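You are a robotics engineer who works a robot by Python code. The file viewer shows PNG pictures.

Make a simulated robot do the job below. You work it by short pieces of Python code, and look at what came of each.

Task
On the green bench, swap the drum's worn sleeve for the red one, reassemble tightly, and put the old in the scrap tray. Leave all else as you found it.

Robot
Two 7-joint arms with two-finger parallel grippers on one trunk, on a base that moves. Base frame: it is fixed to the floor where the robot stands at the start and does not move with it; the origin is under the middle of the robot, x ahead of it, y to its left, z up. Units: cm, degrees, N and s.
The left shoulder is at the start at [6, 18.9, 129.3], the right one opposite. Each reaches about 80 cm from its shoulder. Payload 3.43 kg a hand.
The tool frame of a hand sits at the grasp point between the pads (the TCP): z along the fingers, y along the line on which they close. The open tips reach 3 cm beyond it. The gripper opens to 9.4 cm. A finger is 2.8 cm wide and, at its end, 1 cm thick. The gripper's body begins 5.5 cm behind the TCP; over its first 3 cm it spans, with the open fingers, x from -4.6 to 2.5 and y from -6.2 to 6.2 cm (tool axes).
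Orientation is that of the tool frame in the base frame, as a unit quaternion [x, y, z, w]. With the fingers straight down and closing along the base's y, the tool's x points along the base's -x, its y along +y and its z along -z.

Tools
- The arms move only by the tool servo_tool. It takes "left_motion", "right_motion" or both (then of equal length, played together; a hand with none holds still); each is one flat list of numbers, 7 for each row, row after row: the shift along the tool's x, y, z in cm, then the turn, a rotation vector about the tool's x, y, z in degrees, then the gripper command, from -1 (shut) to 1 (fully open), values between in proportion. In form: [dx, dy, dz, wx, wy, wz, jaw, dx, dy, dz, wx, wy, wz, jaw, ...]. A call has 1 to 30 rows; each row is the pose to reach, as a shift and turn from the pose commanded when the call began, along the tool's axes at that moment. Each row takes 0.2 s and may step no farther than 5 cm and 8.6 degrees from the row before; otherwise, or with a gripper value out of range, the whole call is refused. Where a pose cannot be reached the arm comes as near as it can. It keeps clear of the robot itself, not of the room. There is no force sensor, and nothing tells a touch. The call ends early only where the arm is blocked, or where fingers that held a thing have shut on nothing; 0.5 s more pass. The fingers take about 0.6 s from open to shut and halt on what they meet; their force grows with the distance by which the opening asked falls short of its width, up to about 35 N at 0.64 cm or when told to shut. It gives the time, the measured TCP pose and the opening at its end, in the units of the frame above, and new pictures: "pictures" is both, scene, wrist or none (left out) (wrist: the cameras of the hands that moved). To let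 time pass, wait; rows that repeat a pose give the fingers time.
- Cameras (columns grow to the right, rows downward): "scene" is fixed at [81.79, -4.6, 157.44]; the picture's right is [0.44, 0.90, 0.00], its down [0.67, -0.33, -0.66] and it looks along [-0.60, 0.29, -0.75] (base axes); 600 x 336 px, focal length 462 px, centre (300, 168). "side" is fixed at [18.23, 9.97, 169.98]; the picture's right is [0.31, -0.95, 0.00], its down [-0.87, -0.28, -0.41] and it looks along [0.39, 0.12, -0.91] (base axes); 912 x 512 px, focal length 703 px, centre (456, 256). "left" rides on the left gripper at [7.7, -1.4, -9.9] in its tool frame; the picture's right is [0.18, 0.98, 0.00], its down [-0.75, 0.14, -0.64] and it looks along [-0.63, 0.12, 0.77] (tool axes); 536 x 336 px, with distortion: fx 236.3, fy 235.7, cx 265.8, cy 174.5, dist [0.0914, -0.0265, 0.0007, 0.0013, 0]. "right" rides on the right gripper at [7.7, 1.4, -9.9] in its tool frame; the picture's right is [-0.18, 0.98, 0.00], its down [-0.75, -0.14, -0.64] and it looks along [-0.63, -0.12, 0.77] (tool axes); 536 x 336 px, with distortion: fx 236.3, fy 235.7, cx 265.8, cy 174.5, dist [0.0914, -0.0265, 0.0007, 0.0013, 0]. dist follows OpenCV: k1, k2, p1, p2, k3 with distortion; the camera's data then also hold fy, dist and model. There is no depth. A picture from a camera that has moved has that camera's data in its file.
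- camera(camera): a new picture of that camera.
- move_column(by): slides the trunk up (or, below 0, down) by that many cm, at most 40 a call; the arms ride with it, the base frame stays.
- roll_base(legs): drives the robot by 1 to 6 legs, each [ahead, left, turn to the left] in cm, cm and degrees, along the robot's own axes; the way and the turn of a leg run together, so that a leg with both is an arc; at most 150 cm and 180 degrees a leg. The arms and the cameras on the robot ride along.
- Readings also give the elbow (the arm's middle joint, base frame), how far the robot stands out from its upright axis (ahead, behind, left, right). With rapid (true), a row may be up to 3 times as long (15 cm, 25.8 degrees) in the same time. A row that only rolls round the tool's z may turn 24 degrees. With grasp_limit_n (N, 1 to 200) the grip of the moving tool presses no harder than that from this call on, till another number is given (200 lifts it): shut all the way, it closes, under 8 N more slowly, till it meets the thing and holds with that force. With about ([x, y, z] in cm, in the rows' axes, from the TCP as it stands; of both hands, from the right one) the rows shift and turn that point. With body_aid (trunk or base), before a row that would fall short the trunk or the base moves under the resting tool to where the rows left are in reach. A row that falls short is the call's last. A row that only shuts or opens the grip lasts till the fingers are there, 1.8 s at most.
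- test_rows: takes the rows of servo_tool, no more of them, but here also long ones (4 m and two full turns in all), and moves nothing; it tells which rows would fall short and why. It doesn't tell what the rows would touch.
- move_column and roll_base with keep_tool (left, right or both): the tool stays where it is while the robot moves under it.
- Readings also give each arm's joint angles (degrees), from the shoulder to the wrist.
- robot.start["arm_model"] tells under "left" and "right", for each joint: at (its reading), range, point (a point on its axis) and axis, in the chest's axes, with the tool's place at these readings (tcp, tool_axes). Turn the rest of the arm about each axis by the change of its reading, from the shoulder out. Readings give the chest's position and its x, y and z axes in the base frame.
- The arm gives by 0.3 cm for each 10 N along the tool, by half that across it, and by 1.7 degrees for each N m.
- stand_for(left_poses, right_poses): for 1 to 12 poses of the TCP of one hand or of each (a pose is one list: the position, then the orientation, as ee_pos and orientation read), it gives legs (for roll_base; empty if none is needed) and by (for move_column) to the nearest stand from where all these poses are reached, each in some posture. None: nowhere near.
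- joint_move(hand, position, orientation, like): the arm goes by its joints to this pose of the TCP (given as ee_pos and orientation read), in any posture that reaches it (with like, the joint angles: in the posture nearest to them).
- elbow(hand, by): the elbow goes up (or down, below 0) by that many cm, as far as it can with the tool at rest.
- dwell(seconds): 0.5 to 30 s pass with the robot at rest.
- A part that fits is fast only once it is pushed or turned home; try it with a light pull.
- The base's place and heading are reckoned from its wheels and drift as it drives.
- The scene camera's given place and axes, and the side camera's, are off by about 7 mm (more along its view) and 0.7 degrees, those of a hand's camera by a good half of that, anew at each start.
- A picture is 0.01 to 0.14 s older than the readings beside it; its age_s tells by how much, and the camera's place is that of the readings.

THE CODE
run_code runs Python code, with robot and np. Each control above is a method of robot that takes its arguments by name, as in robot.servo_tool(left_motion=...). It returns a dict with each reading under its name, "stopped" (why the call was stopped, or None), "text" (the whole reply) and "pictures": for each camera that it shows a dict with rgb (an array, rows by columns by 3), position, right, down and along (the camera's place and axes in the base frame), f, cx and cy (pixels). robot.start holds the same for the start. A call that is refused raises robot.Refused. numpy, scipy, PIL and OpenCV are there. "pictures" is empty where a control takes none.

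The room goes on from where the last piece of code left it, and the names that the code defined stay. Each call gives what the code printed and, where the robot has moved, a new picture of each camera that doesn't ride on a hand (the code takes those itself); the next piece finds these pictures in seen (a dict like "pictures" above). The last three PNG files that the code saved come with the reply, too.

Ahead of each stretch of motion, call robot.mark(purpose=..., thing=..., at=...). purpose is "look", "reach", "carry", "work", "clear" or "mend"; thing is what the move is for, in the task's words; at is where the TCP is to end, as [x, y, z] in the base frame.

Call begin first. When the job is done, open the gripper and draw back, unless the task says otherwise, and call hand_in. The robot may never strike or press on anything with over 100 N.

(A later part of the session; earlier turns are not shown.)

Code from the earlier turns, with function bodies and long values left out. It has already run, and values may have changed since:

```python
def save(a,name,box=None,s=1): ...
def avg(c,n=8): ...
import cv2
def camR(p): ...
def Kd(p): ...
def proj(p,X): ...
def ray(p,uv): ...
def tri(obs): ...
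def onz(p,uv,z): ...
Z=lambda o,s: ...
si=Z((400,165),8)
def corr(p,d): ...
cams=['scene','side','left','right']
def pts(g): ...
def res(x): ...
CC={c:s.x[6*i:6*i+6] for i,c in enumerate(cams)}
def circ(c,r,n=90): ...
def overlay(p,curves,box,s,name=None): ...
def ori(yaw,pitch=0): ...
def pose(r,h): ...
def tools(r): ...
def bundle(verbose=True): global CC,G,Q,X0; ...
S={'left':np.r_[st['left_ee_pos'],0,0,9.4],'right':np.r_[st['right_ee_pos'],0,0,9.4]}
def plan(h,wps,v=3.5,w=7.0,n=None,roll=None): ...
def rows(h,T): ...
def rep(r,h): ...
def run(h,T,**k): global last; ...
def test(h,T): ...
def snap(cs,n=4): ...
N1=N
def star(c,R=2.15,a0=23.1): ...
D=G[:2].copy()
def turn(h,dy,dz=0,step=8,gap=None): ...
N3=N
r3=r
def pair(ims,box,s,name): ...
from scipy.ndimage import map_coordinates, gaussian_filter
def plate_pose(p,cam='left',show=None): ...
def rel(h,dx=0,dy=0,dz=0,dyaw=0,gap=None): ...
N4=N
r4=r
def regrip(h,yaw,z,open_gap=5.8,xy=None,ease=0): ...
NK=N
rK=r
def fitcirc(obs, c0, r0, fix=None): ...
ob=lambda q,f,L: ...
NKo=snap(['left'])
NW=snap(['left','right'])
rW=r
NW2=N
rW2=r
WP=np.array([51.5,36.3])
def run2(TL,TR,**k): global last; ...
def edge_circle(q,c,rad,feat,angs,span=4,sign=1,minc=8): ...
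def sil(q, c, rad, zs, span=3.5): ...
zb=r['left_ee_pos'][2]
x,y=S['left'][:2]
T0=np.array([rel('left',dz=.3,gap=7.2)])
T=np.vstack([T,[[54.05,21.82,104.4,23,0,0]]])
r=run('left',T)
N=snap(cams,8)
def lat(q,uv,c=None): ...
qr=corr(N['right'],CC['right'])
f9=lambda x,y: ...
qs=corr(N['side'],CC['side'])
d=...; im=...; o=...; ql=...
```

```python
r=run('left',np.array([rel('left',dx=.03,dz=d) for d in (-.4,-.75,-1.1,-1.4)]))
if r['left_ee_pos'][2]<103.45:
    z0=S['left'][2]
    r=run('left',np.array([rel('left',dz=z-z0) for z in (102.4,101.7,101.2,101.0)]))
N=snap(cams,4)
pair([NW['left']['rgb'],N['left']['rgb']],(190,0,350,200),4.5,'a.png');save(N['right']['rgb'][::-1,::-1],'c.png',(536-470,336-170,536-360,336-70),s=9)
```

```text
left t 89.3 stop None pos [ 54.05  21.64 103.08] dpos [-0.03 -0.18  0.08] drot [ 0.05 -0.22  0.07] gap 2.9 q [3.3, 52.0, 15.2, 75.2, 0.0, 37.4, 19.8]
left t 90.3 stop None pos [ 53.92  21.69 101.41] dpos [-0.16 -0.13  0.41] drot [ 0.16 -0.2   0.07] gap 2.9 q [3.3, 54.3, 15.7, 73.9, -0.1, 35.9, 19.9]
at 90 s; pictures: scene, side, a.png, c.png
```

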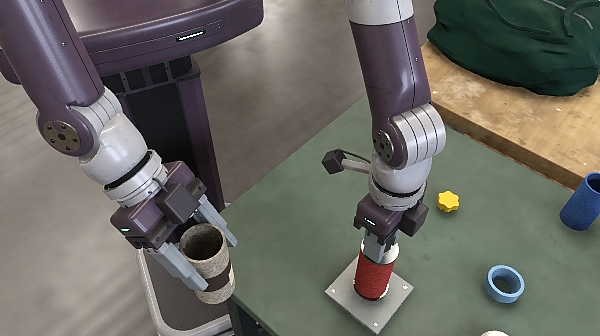

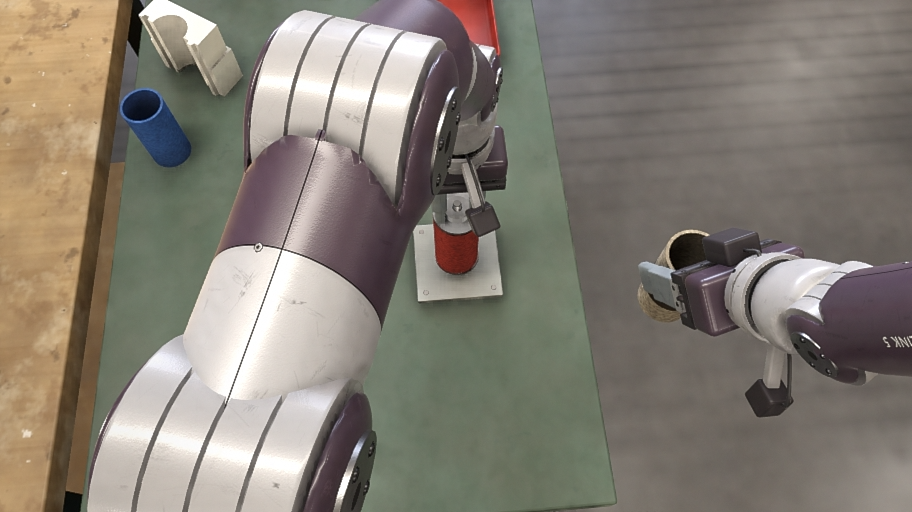

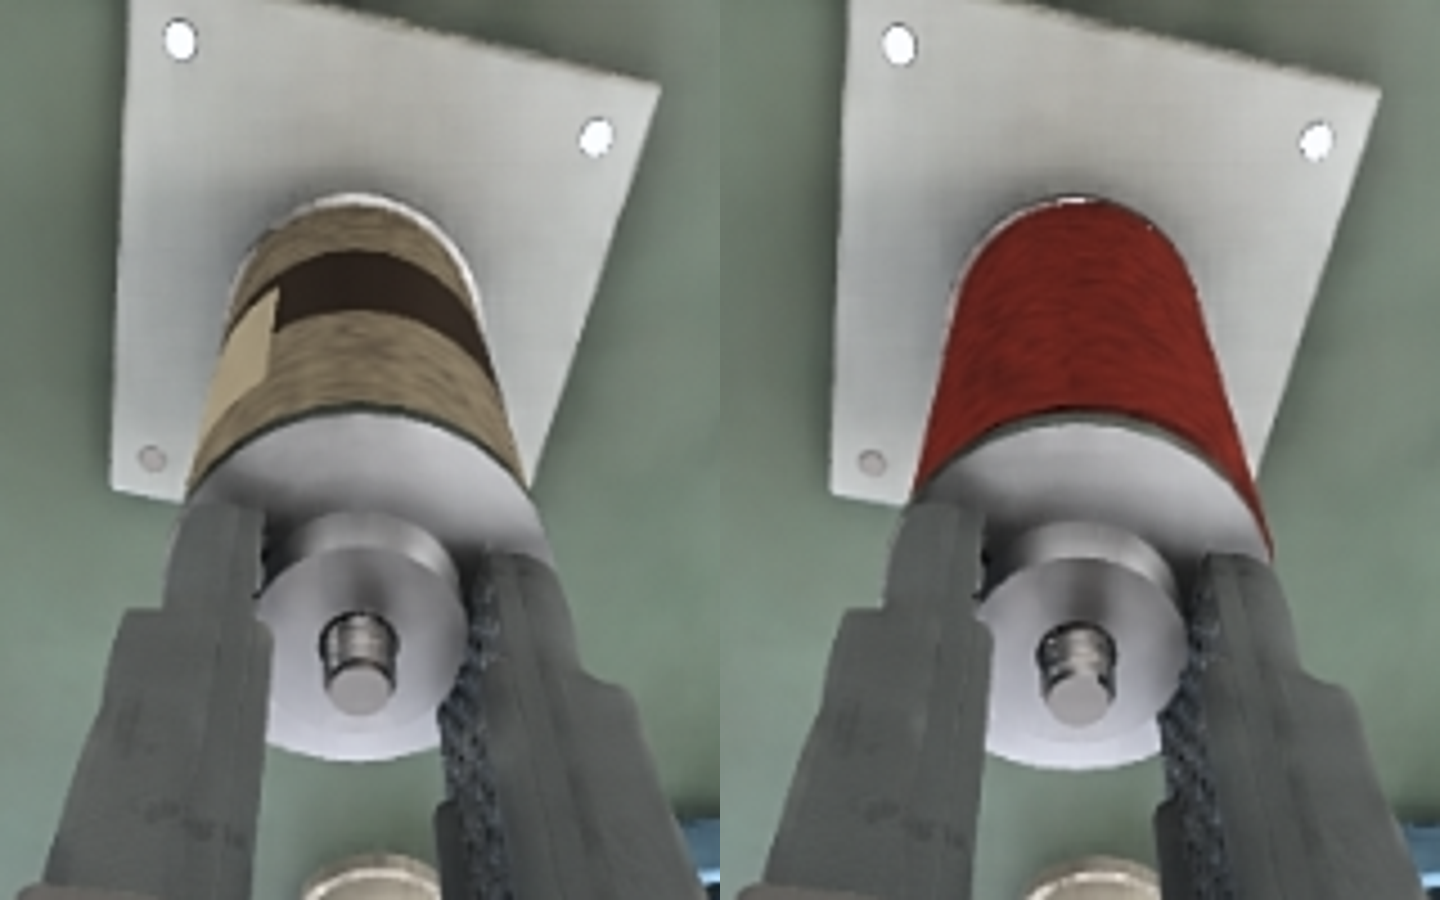

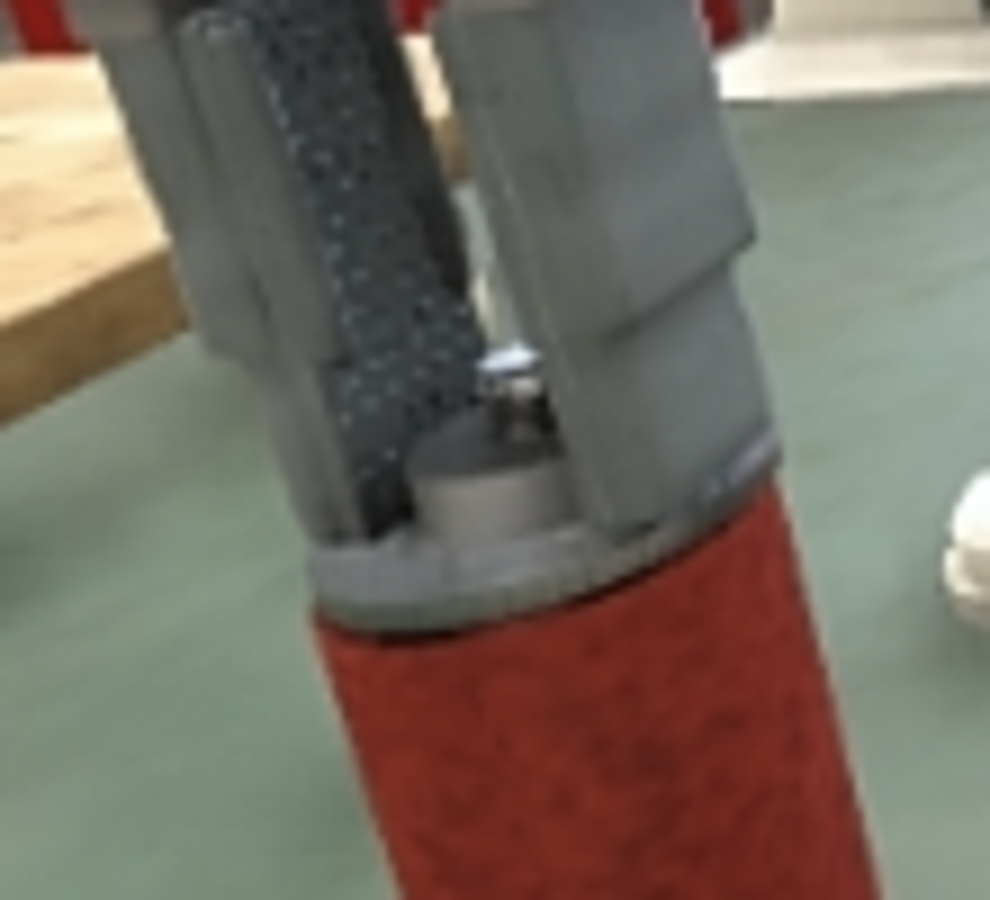

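```python
robot.mark(purpose='clear',thing='washer of the drum',at=[54.0,21.8,105.5])
x,y=S['left'][:2]
r=run('left',np.array([rel('left',dz=.35,gap=4.8)]))
robot.mark(purpose='reach',thing='knob of the drum',at=[44.9,44.9,87.5])
T=plan('left',[[x,y,104.5,23,0,5],[52.6,25.5,106,35,0,5.5],[47,40,100,68,0,6.2],[45,45,93,83,0,6.2],[45,45,91.2,83,0,6.2]],v=3,w=6.5);print(np.abs(np.diff(T,axis=0)).max(0),len(T))
r=run('left',T)
N=snap(cams,4)
def knobc(p,ztop):
    q=corr(p,CC['left']);im=p['rgb'];m=((im[...,0]-im[...,2])>55)&((im[...,1]-im[...,2])>40)
    n,l,s,c=cv2.connectedComponentsWithStats(m.astype(np.uint8));k=min(range(1,n),key=lambda i:np.hypot(c[i][0]-268,c[i][1]-140)+(1e3 if s[i][4]<500 else 0))
    return onz(q,c[k]+.5,ztop-.6),c[k],s[k][4]
print('ref',knobc(NKo['left'],86.6)[0]-[44.79,44.89,0],'now',knobc(N['left'],86.6),knobc(N['left'],86.6)[0]-r['left_ee_pos'])
print('first hover',knobc(N1['left'],101.93)[0][:2]-D)
save(N['left']['rgb'],'a.png',(170,0,390,240),s=4.5)
```

```text
left t 91.1 stop None pos [ 53.97  21.77 101.57] dpos [-0.11 -0.05  0.22] drot [ 0.05 -0.22  0.07] gap 4.77 q [3.3, 54.0, 15.7, 74.1, 0.0, 36.0, 19.9]
[1.02 2.66 2.56 6.79 0.   0.28] 14
left t 94.5 stop None pos [44.86 44.87 91.42] dpos [-0.14 -0.13  0.22] drot [ 0.09  0.08 -0.06] gap 6.02 q [33.8, 66.9, 18.7, 66.1, 0.0, 28.1, 49.2]
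ref [-0.16 -0.16 86.  ] now (array([44.71, 44.71, 86.  ]), array([269.78, 117.51]), np.int32(2672)) [-0.15 -0.16 -5.42]
first hover [0.11 0.07]
at 94 s; pictures: scene, side, a.png
```

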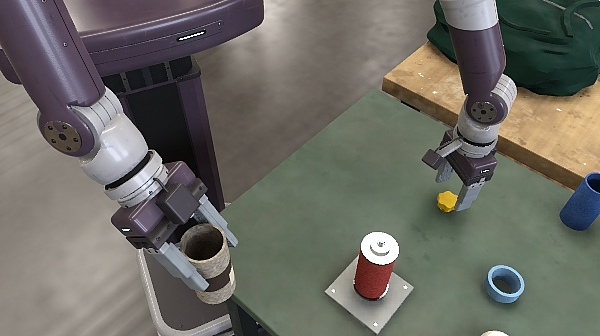

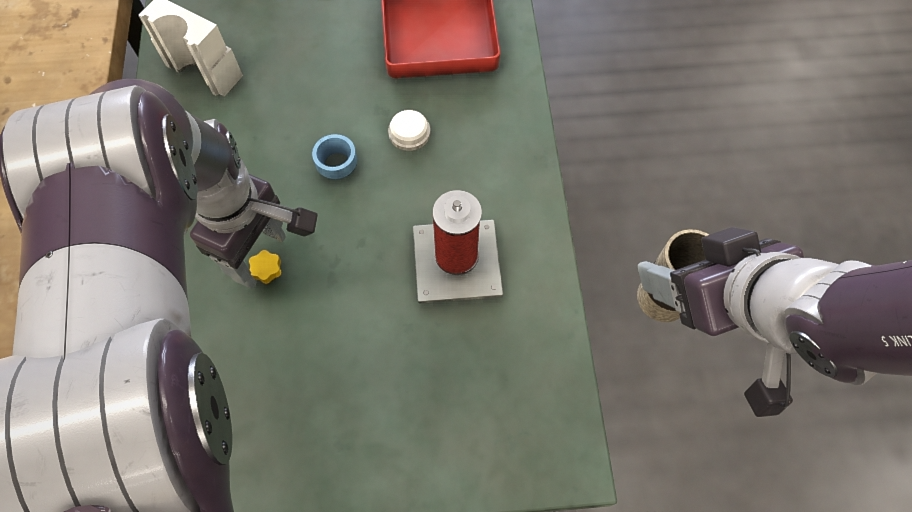

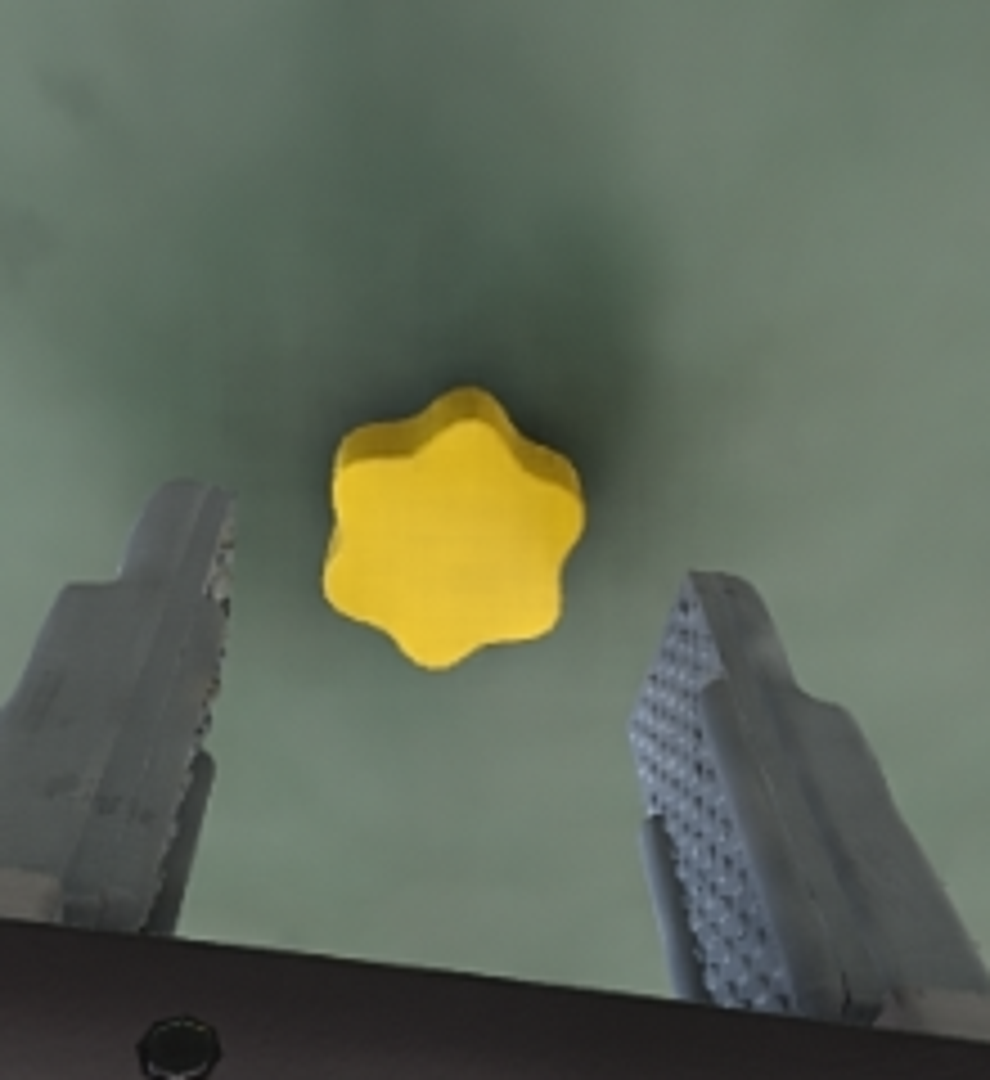

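```python
r=run('left',np.array([[44.88,44.97,z,83,0,g] for z,g in ((90,6),(88.4,5.6),(87.35,5.2))]))
r=run('left',np.array([rel('left',gap=0)]));rKg=r
robot.mark(purpose='carry',thing='knob of the drum',at=[54.0,21.75,103.5])
T=plan('left',[[44.88,44.97,92,85,0,0],[47.5,38.5,103,106,0,0],[52.8,25,106.2,137,0,0],[54.04,21.83,105.5,143,0,0]],v=3,w=6.5)
T=np.vstack([T,[[54.04,21.83,104.45,143,0,0]]])
r=run('left',T)
N=snap(cams,8)
pair([NK['left']['rgb'],N['left']['rgb']],(190,0,350,200),4.5,'a.png');save(N['right']['rgb'][::-1,::-1],'c.png',(536-470,336-170,536-360,336-70),s=9)
for nm,n_,r_ in [('s1 end',N3,r3),('s3 end',N4,r4),('free',NK,rK),('now',N,r)]:
    p=np.array(r_['left_ee_pos']);d=plate_pose(n_['left']);zt_={'s1 end':102.05,'s3 end':102.3}.get(nm,p[2]-.9)
    k=knobc(n_['left'],zt_);ql=corr(n_['left'],CC['left'])
    o=edge_circle(ql,np.r_[D,98.45],2.8,gaussian_filter(n_['left']['rgb'][...,0],.4),np.arange(323-50,323+60,4),span=2.5,minc=3)
    w=fitcirc(o,np.r_[D,98.45],2.8,{2:98.45,3:2.8})
    print(nm,p,d[0],'knob',k[0],k[1],'washer',w,'knob-washer',k[0][:2]-w[0][:2],'knob-plate',k[0][:2]+d[0][:2]-D)
```

```text
left t 95.6 stop None pos [44.71 44.94 87.44] dpos [-0.17 -0.03  0.09] drot [ 0.01  0.16 -0.13] gap 5.24 q [33.9, 74.3, 17.9, 60.4, 0.0, 27.4, 49.1]
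left t 96.1 stop None pos [44.72 44.99 87.46] dpos [-0.16  0.02  0.11] drot [-0.15  0.17 -0.06] gap 4.02 q [33.9, 74.4, 17.8, 60.3, 0.0, 27.7, 49.0]
left t 99.5 stop None pos [ 54.    21.52 104.62] dpos [-0.04 -0.31  0.17] drot [ 0.15  0.07 -0.34] gap 4.02 q [3.2, 49.0, 17.0, 74.5, -0.3, 39.4, 139.8]
s1 end [ 53.86  21.76 103.08] [-0.04  0.03 -0.04] knob [ 54.21  21.57 101.45] [270.17 144.56] washer (array([54.02, 21.71, 98.45,  2.8 ]), 0.32) knob-washer [ 0.19 -0.15] knob-plate [ 0.18 -0.15]
s3 end [ 53.89  21.77 103.17] [-0.15  0.07 -0.08] knob [ 54.27  21.52 101.7 ] [270.17 147.52] washer (array([54.09, 21.67, 98.45,  2.8 ]), 0.36) knob-washer [ 0.19 -0.15] knob-plate [ 0.14 -0.15]
free [ 53.96  21.7  104.07] [-0.1   0.08 -0.05] knob [ 54.32  21.56 102.57] [270.22 147.09] washer (array([54.06, 21.66, 98.45,  2.8 ]), 0.32) knob-washer [ 0.26 -0.1 ] knob-plate [ 0.23 -0.11]
now [ 54.    21.52 104.62] [-0.    0.11 -0.07] knob [ 53.99  21.47 103.12] [269.94 147.9 ] washer (array([53.93, 21.61, 98.45,  2.8 ]), 0.26) knob-washer [ 0.06 -0.13] knob-plate [-0.   -0.16]
at 100 s; pictures: scene, side, a.png, c.png
```

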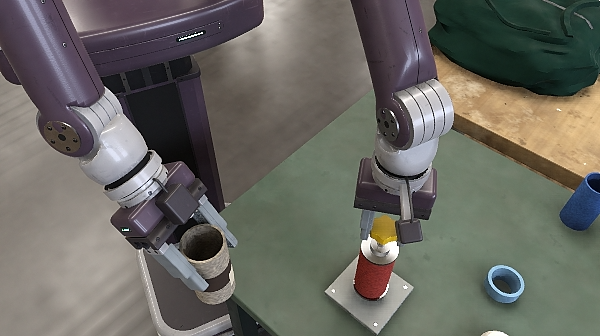

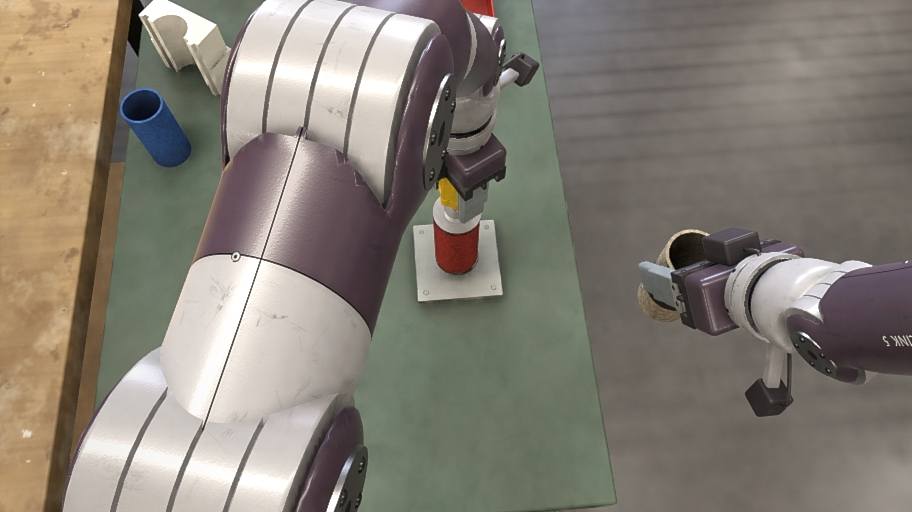

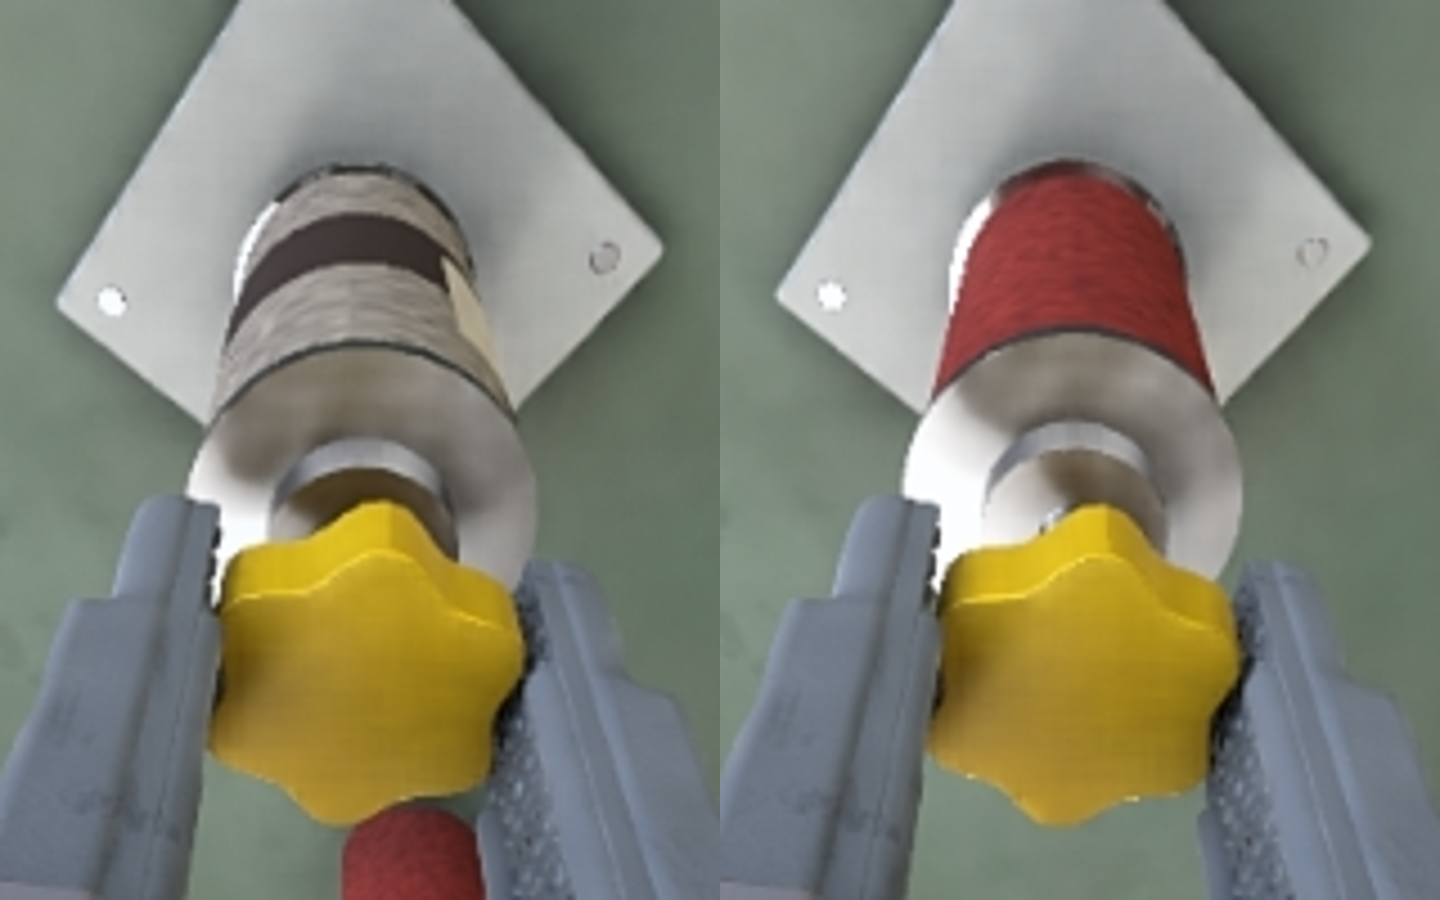

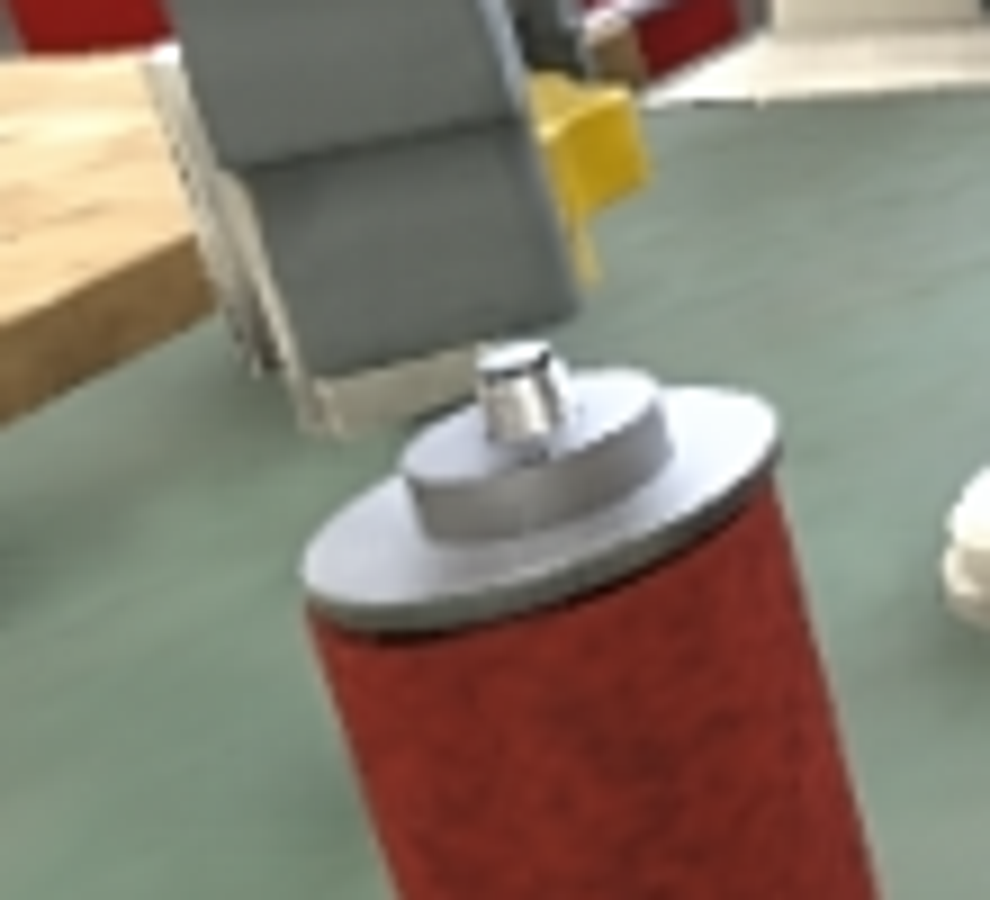

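```python
r=run('left',np.array([[54.13,21.86,z,143,0,0] for z in (104.0,103.6,103.25,102.95)]))
N=snap(cams,4);Na=N;ra=r
print(np.array(r['left_ee_pos'])+plate_pose(N['left'])[0])
pair([N4['left']['rgb'],N['left']['rgb']],(190,0,350,200),4.5,'a.png');save(N['right']['rgb'][::-1,::-1],'c.png',(536-470,336-170,536-360,336-70),s=9)
```

```text
left t 100.6 stop None pos [ 54.18  21.74 103.82] dpos [ 0.05 -0.12  0.87] drot [ 0.33 -0.11 -0.2 ] gap 4.02 q [3.3, 51.0, 16.8, 72.8, -0.4, 39.3, 139.8]
[ 54.19  21.76 103.68]
at 101 s; pictures: scene, side, a.png, c.png
```

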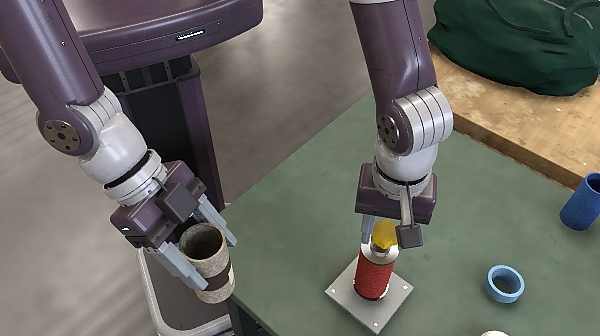

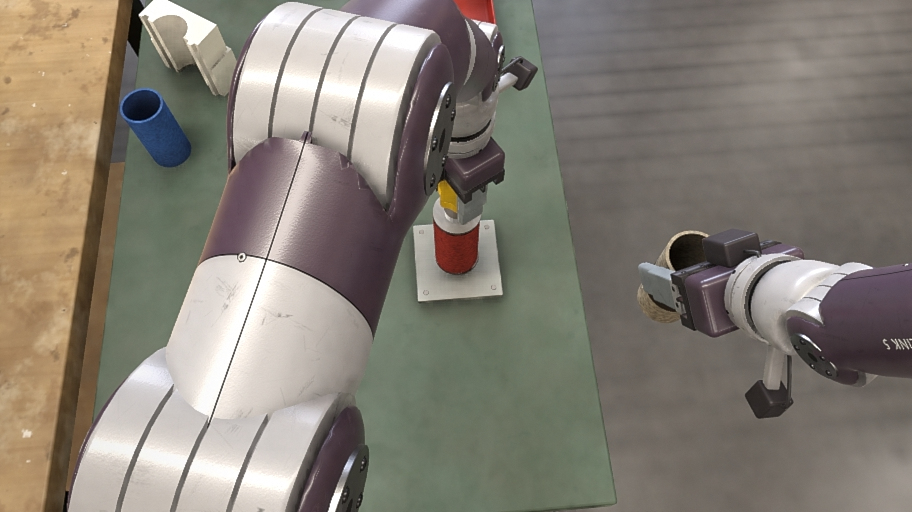

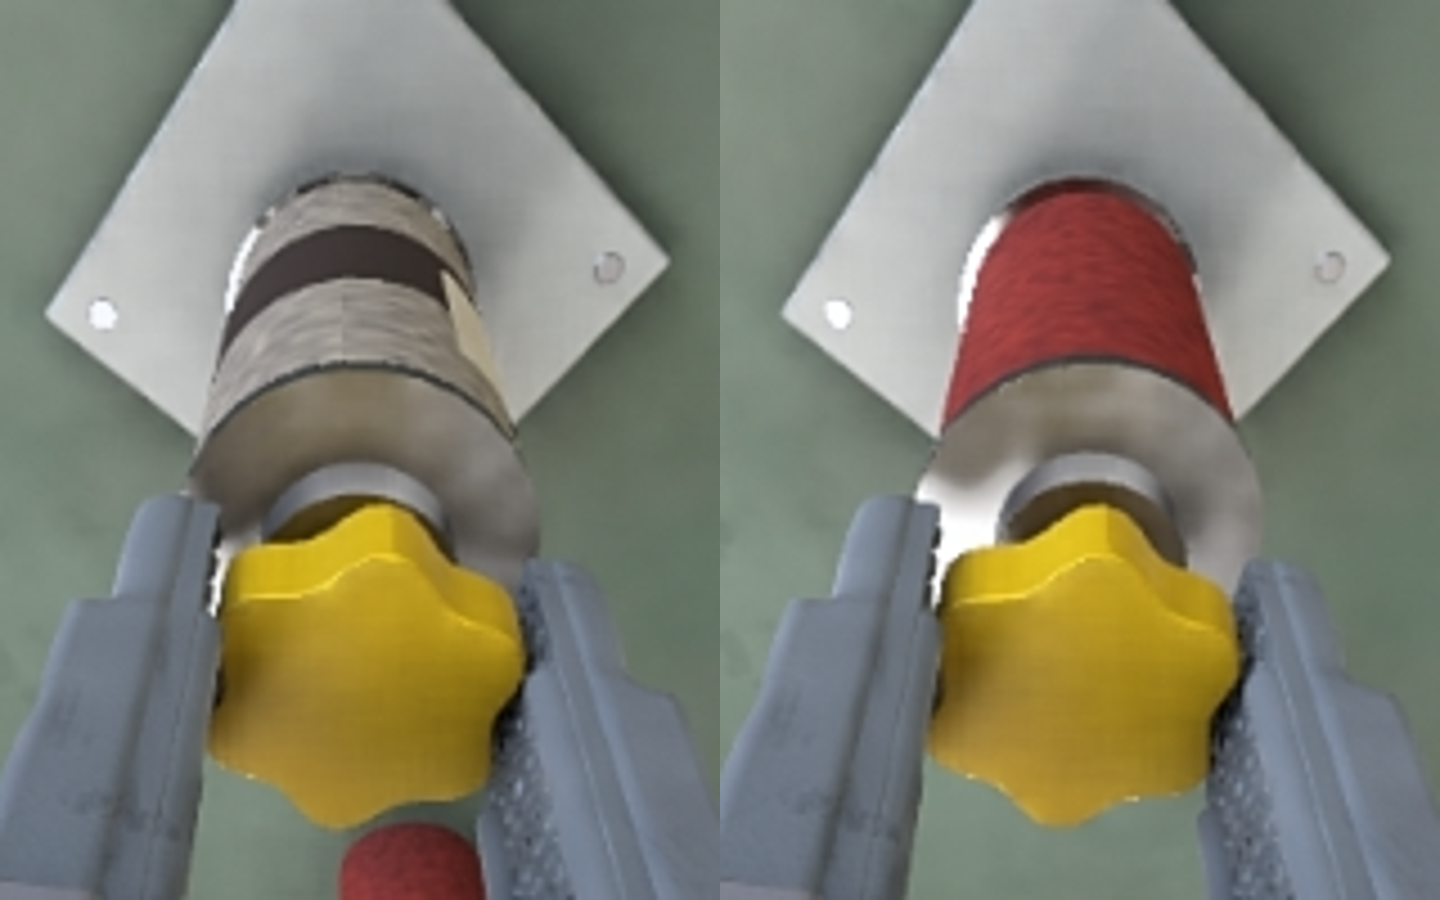

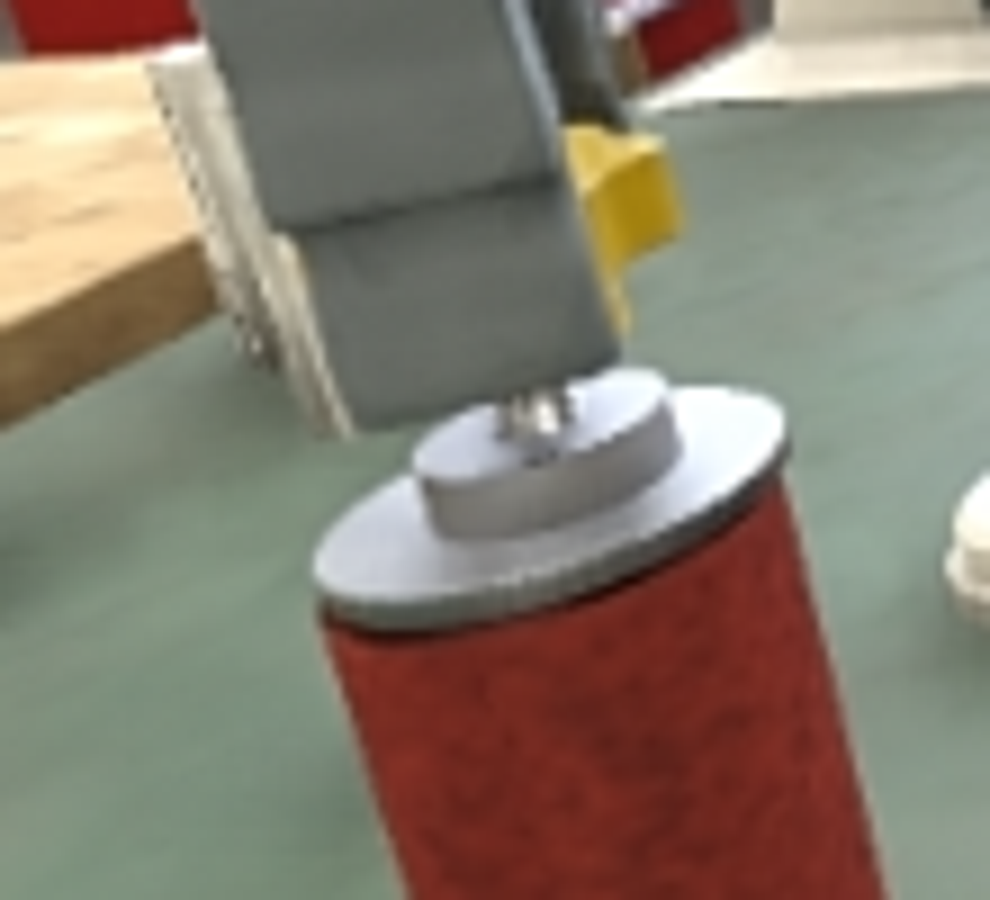

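```python
def knob_off(n_,r_,below=.87,yaw=143):
    p=np.array(r_['left_ee_pos']);d=plate_pose(n_['left']);ql=corr(n_['left'],CC['left'])
    k=knobc(n_['left'],p[2]-below);zw=98.45-d[0][2]-.05
    o=edge_circle(ql,np.r_[D,zw],2.8,gaussian_filter(n_['left']['rgb'][...,0],.4),np.arange(yaw+180-50,yaw+180+60,4),span=2.5,minc=3)
    w=fitcirc(o,np.r_[D,zw],2.8,{2:zw,3:2.8})
    print('tcp',p+d[0],'px',k[1],'knob-washer',k[0][:2]-w[0][:2],'knob-plate',k[0][:2]+d[0][:2]-D)
knob_off(N4,r4);knob_off(NK,rK);knob_off(N,r)
```

```text
tcp [ 53.74  21.84 103.09] px [270.17 147.52] knob-washer [ 0.19 -0.15] knob-plate [ 0.14 -0.15]
tcp [ 53.86  21.78 104.02] px [270.22 147.09] knob-washer [ 0.27 -0.11] knob-plate [ 0.25 -0.12]
tcp [ 54.19  21.76 103.68] px [269.87 147.68] knob-washer [0.28 0.  ] knob-plate [ 0.24 -0.02]
at 101 s; pictures: none, as the robot has not moved
```

```python
robot.mark(purpose='work',thing='knob of the drum (screw on)',at=[54.0,21.75,103.2])
r=run('left',np.array([[54.08,21.80,103.5,141,0,0],[54.02,21.74,103.55,135,0,0],[54.02,21.74,103.4,127,0,0],[54.02,21.74,103.2,119,0,0],[54.02,21.74,103.05,113,0,0]]))
N=snap(cams,4);knob_off(N,r,yaw=113)
pair([N4['left']['rgb'],N['left']['rgb']],(190,0,350,200),4.5,'a.png');save(N['right']['rgb'][::-1,::-1],'c.png',(536-470,336-170,536-360,336-70),s=9)
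```

```text
left t 102.2 stop None pos [ 54.11  21.78 103.38] dpos [0.09 0.04 0.33] drot [-0.16 -0.03 -0.25] gap 4.02 q [3.4, 50.7, 17.5, 73.3, 0.1, 38.4, 109.4]
tcp [ 53.99  21.82 103.39] px [270.18 147.7 ] knob-washer [ 0.08 -0.22] knob-plate [ 0.06 -0.25]
at 102 s; pictures: scene, side, a.png, c.png
```

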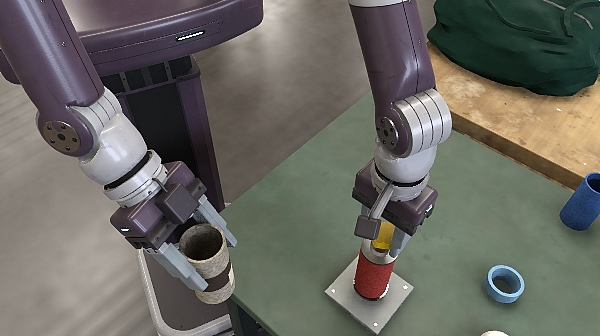

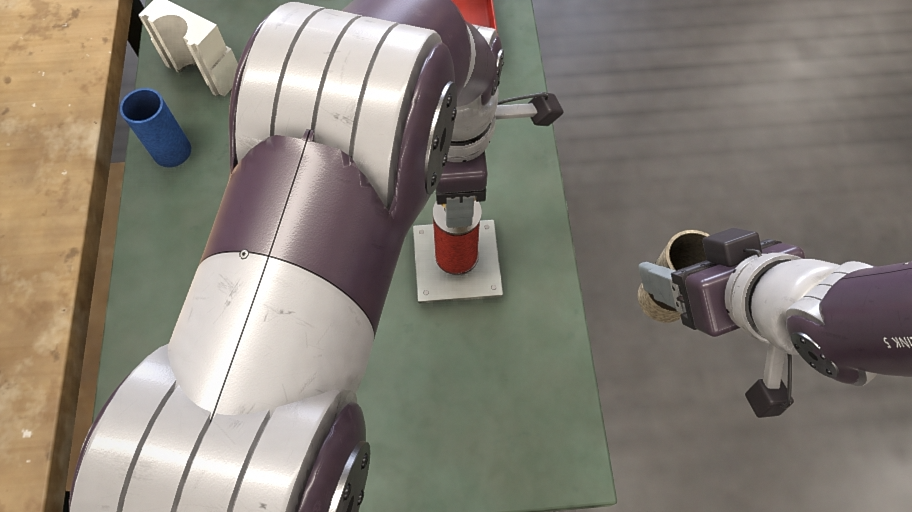

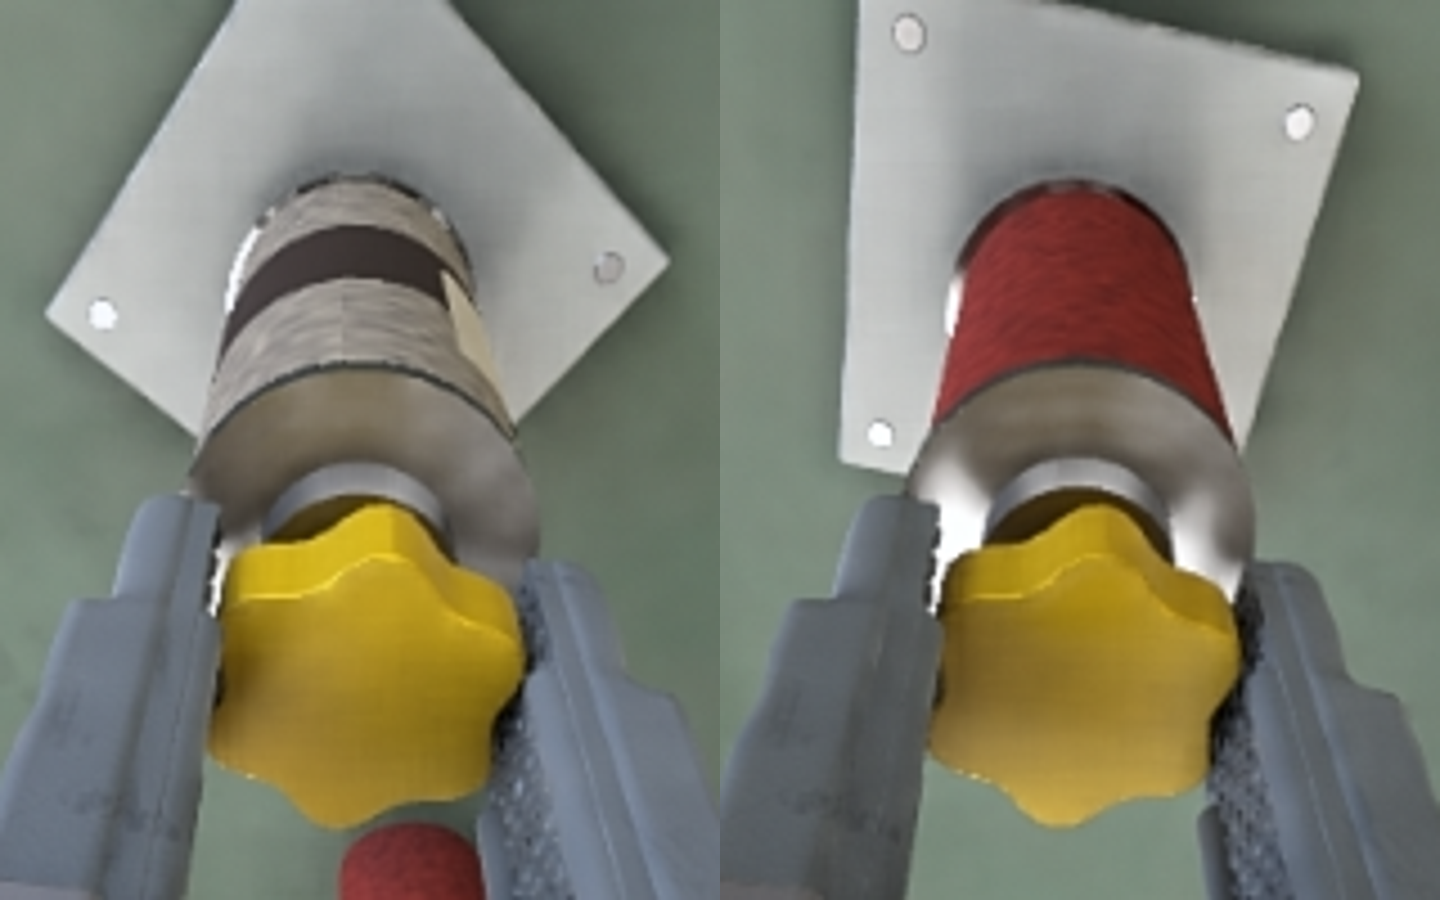

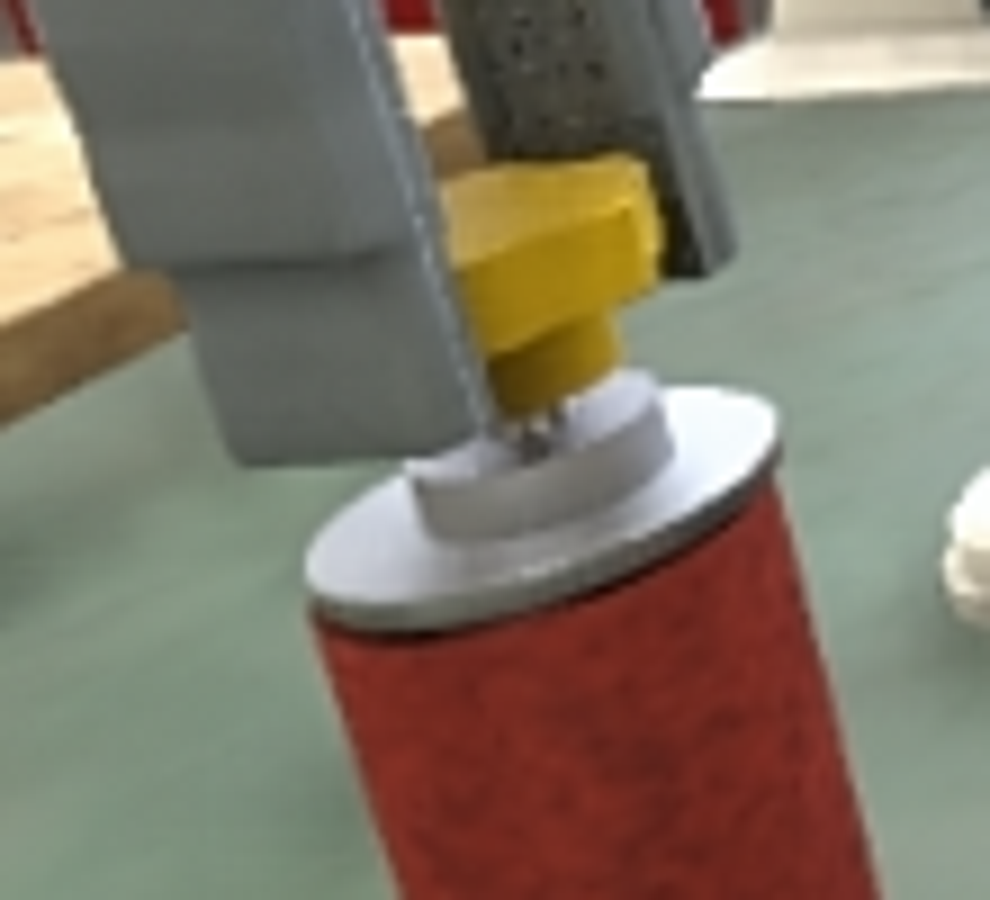

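```python
r=run('left',turn('left',-270,-0.2,18));ra=r
Na=snap(['left','right'],4);print(np.array(r['left_ee_pos'])+plate_pose(Na['left'])[0])
r=run('left',np.array([rel('left',dz=.4),rel('left',dz=.8)]))
N=snap(['left','right'],4);print(np.array(r['left_ee_pos'])+plate_pose(N['left'])[0])
pair([Na['left']['rgb'],N['left']['rgb']],(190,0,350,200),4.5,'a.png');pair([n_['right']['rgb'][::-1,::-1] for n_ in (Na,N)],(536-470,336-170,536-360,336-70),6.5,'c.png')
```

```text
left t 105.7 stop None pos [ 54.01  21.65 103.42] dpos [-0.01 -0.09  0.57] drot [-0.09 -0.14 -0.16] gap 4.02 q [3.3, 52.1, 14.9, 75.2, 0.0, 37.6, -160.5]
[ 54.    21.8  103.47]
left t 106.4 stop None pos [ 54.01  21.65 103.42] dpos [-0.01 -0.09 -0.23] drot [-0.09 -0.14 -0.16] gap 4.02 q [3.3, 51.3, 15.3, 76.0, 0.1, 37.1, -160.5]
[ 53.99  21.8  103.46]
at 106 s; pictures: scene, side, a.png, c.png
```

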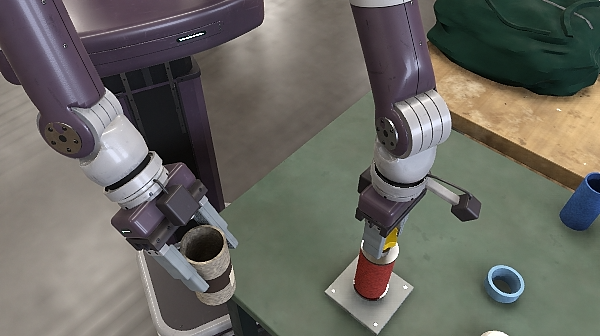

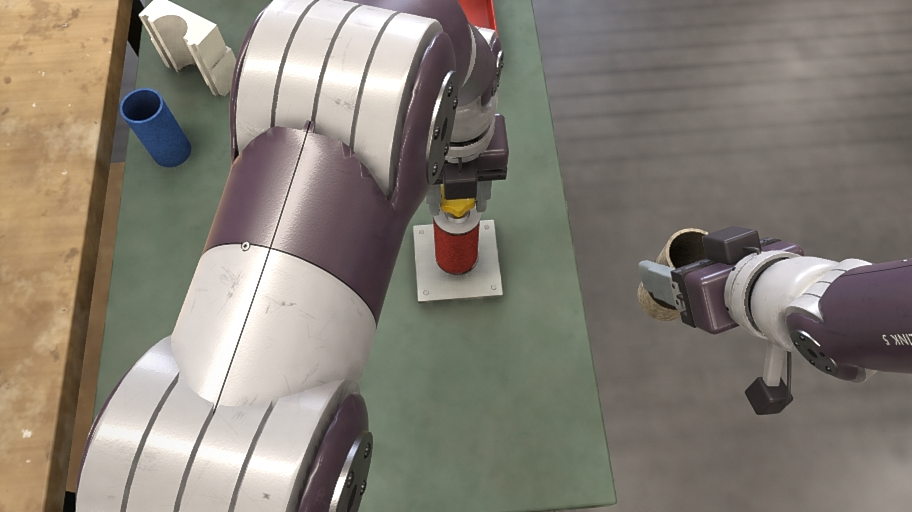

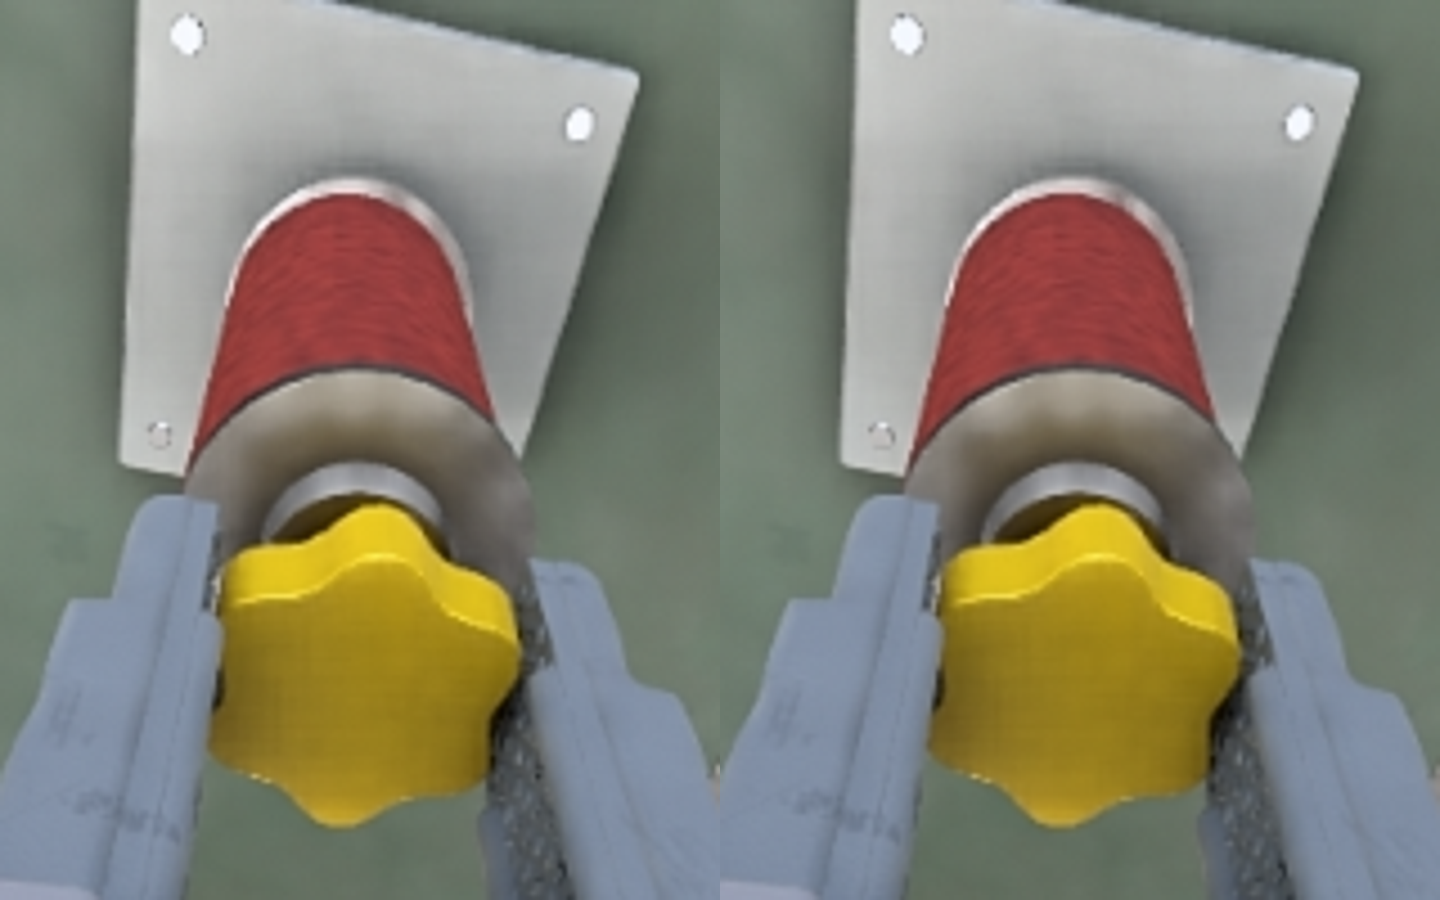

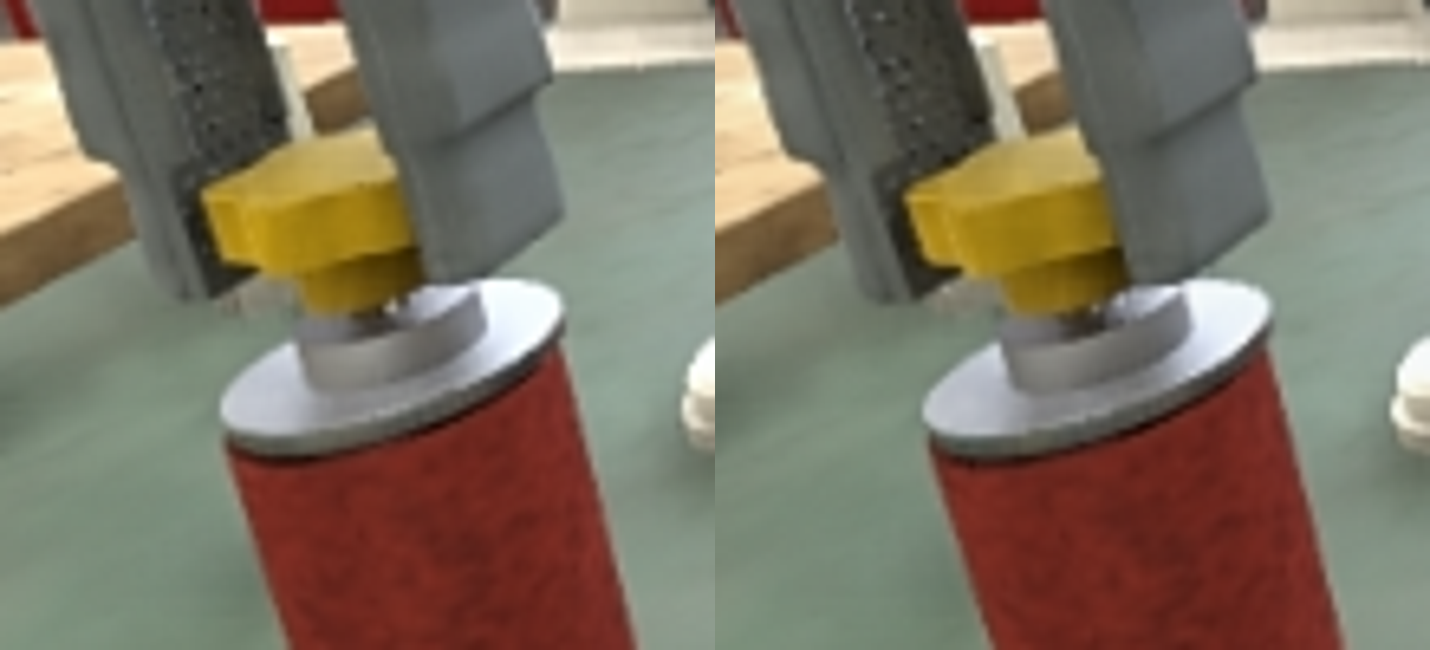

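```python
seq=[N]
for i in range(2):
    r=regrip('left',143,103.05-.125*i,xy=(54.02,21.8),ease=-.25 if i==0 else 0);ra=r
    r=run('left',turn('left',-300,-0.15,20))
    N=snap(['left','right'],4);seq.append(N)
pair([n_['left']['rgb'] for n_ in seq],(200,40,340,200),3.5,'a.png');pair([n_['right']['rgb'][::-1,::-1] for n_ in seq],(536-450,336-160,536-375,336-90),6.5,'c.png')
```

```text
left t 110.4 stop None pos [ 53.85  21.82 103.09] dpos [-0.17  0.02  0.04] drot [0.04 0.11 0.17] gap 5.84 q [3.4, 50.8, 17.7, 73.5, 0.1, 37.9, 139.7]
left t 110.9 stop None pos [ 53.89  21.82 103.11] dpos [-0.13  0.02  0.06] drot [-0.07  0.14  0.17] gap 4.03 q [3.4, 50.9, 17.6, 73.5, 0.1, 38.0, 139.6]
left t 114.3 stop None pos [ 53.92  21.66 103.01] dpos [-0.1  -0.14  0.11] drot [-0.14  0.09 -0.16] gap 4.03 q [3.4, 52.2, 15.8, 74.5, 0.3, 37.5, -160.7]
left t 118.0 stop None pos [ 53.87  21.77 103.1 ] dpos [-0.15 -0.03  0.17] drot [-0.04  0.25  0.28] gap 5.88 q [3.5, 51.0, 18.2, 73.0, 0.1, 37.8, 139.8]
left t 119.0 stop None pos [ 53.86  21.77 103.1 ] dpos [-0.16 -0.03  0.17] drot [-0.07  0.15  0.02] gap 4.07 q [3.5, 51.0, 18.2, 73.0, 0.1, 37.8, 139.6]
left t 122.7 stop None pos [ 53.85  21.67 102.9 ] dpos [-0.17 -0.13  0.13] drot [-0.25  0.07 -0.27] gap 4.07 q [3.4, 50.4, 20.1, 71.6, 0.4, 37.9, -161.0]
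at 123 s; pictures: scene, side, a.png, c.png
```

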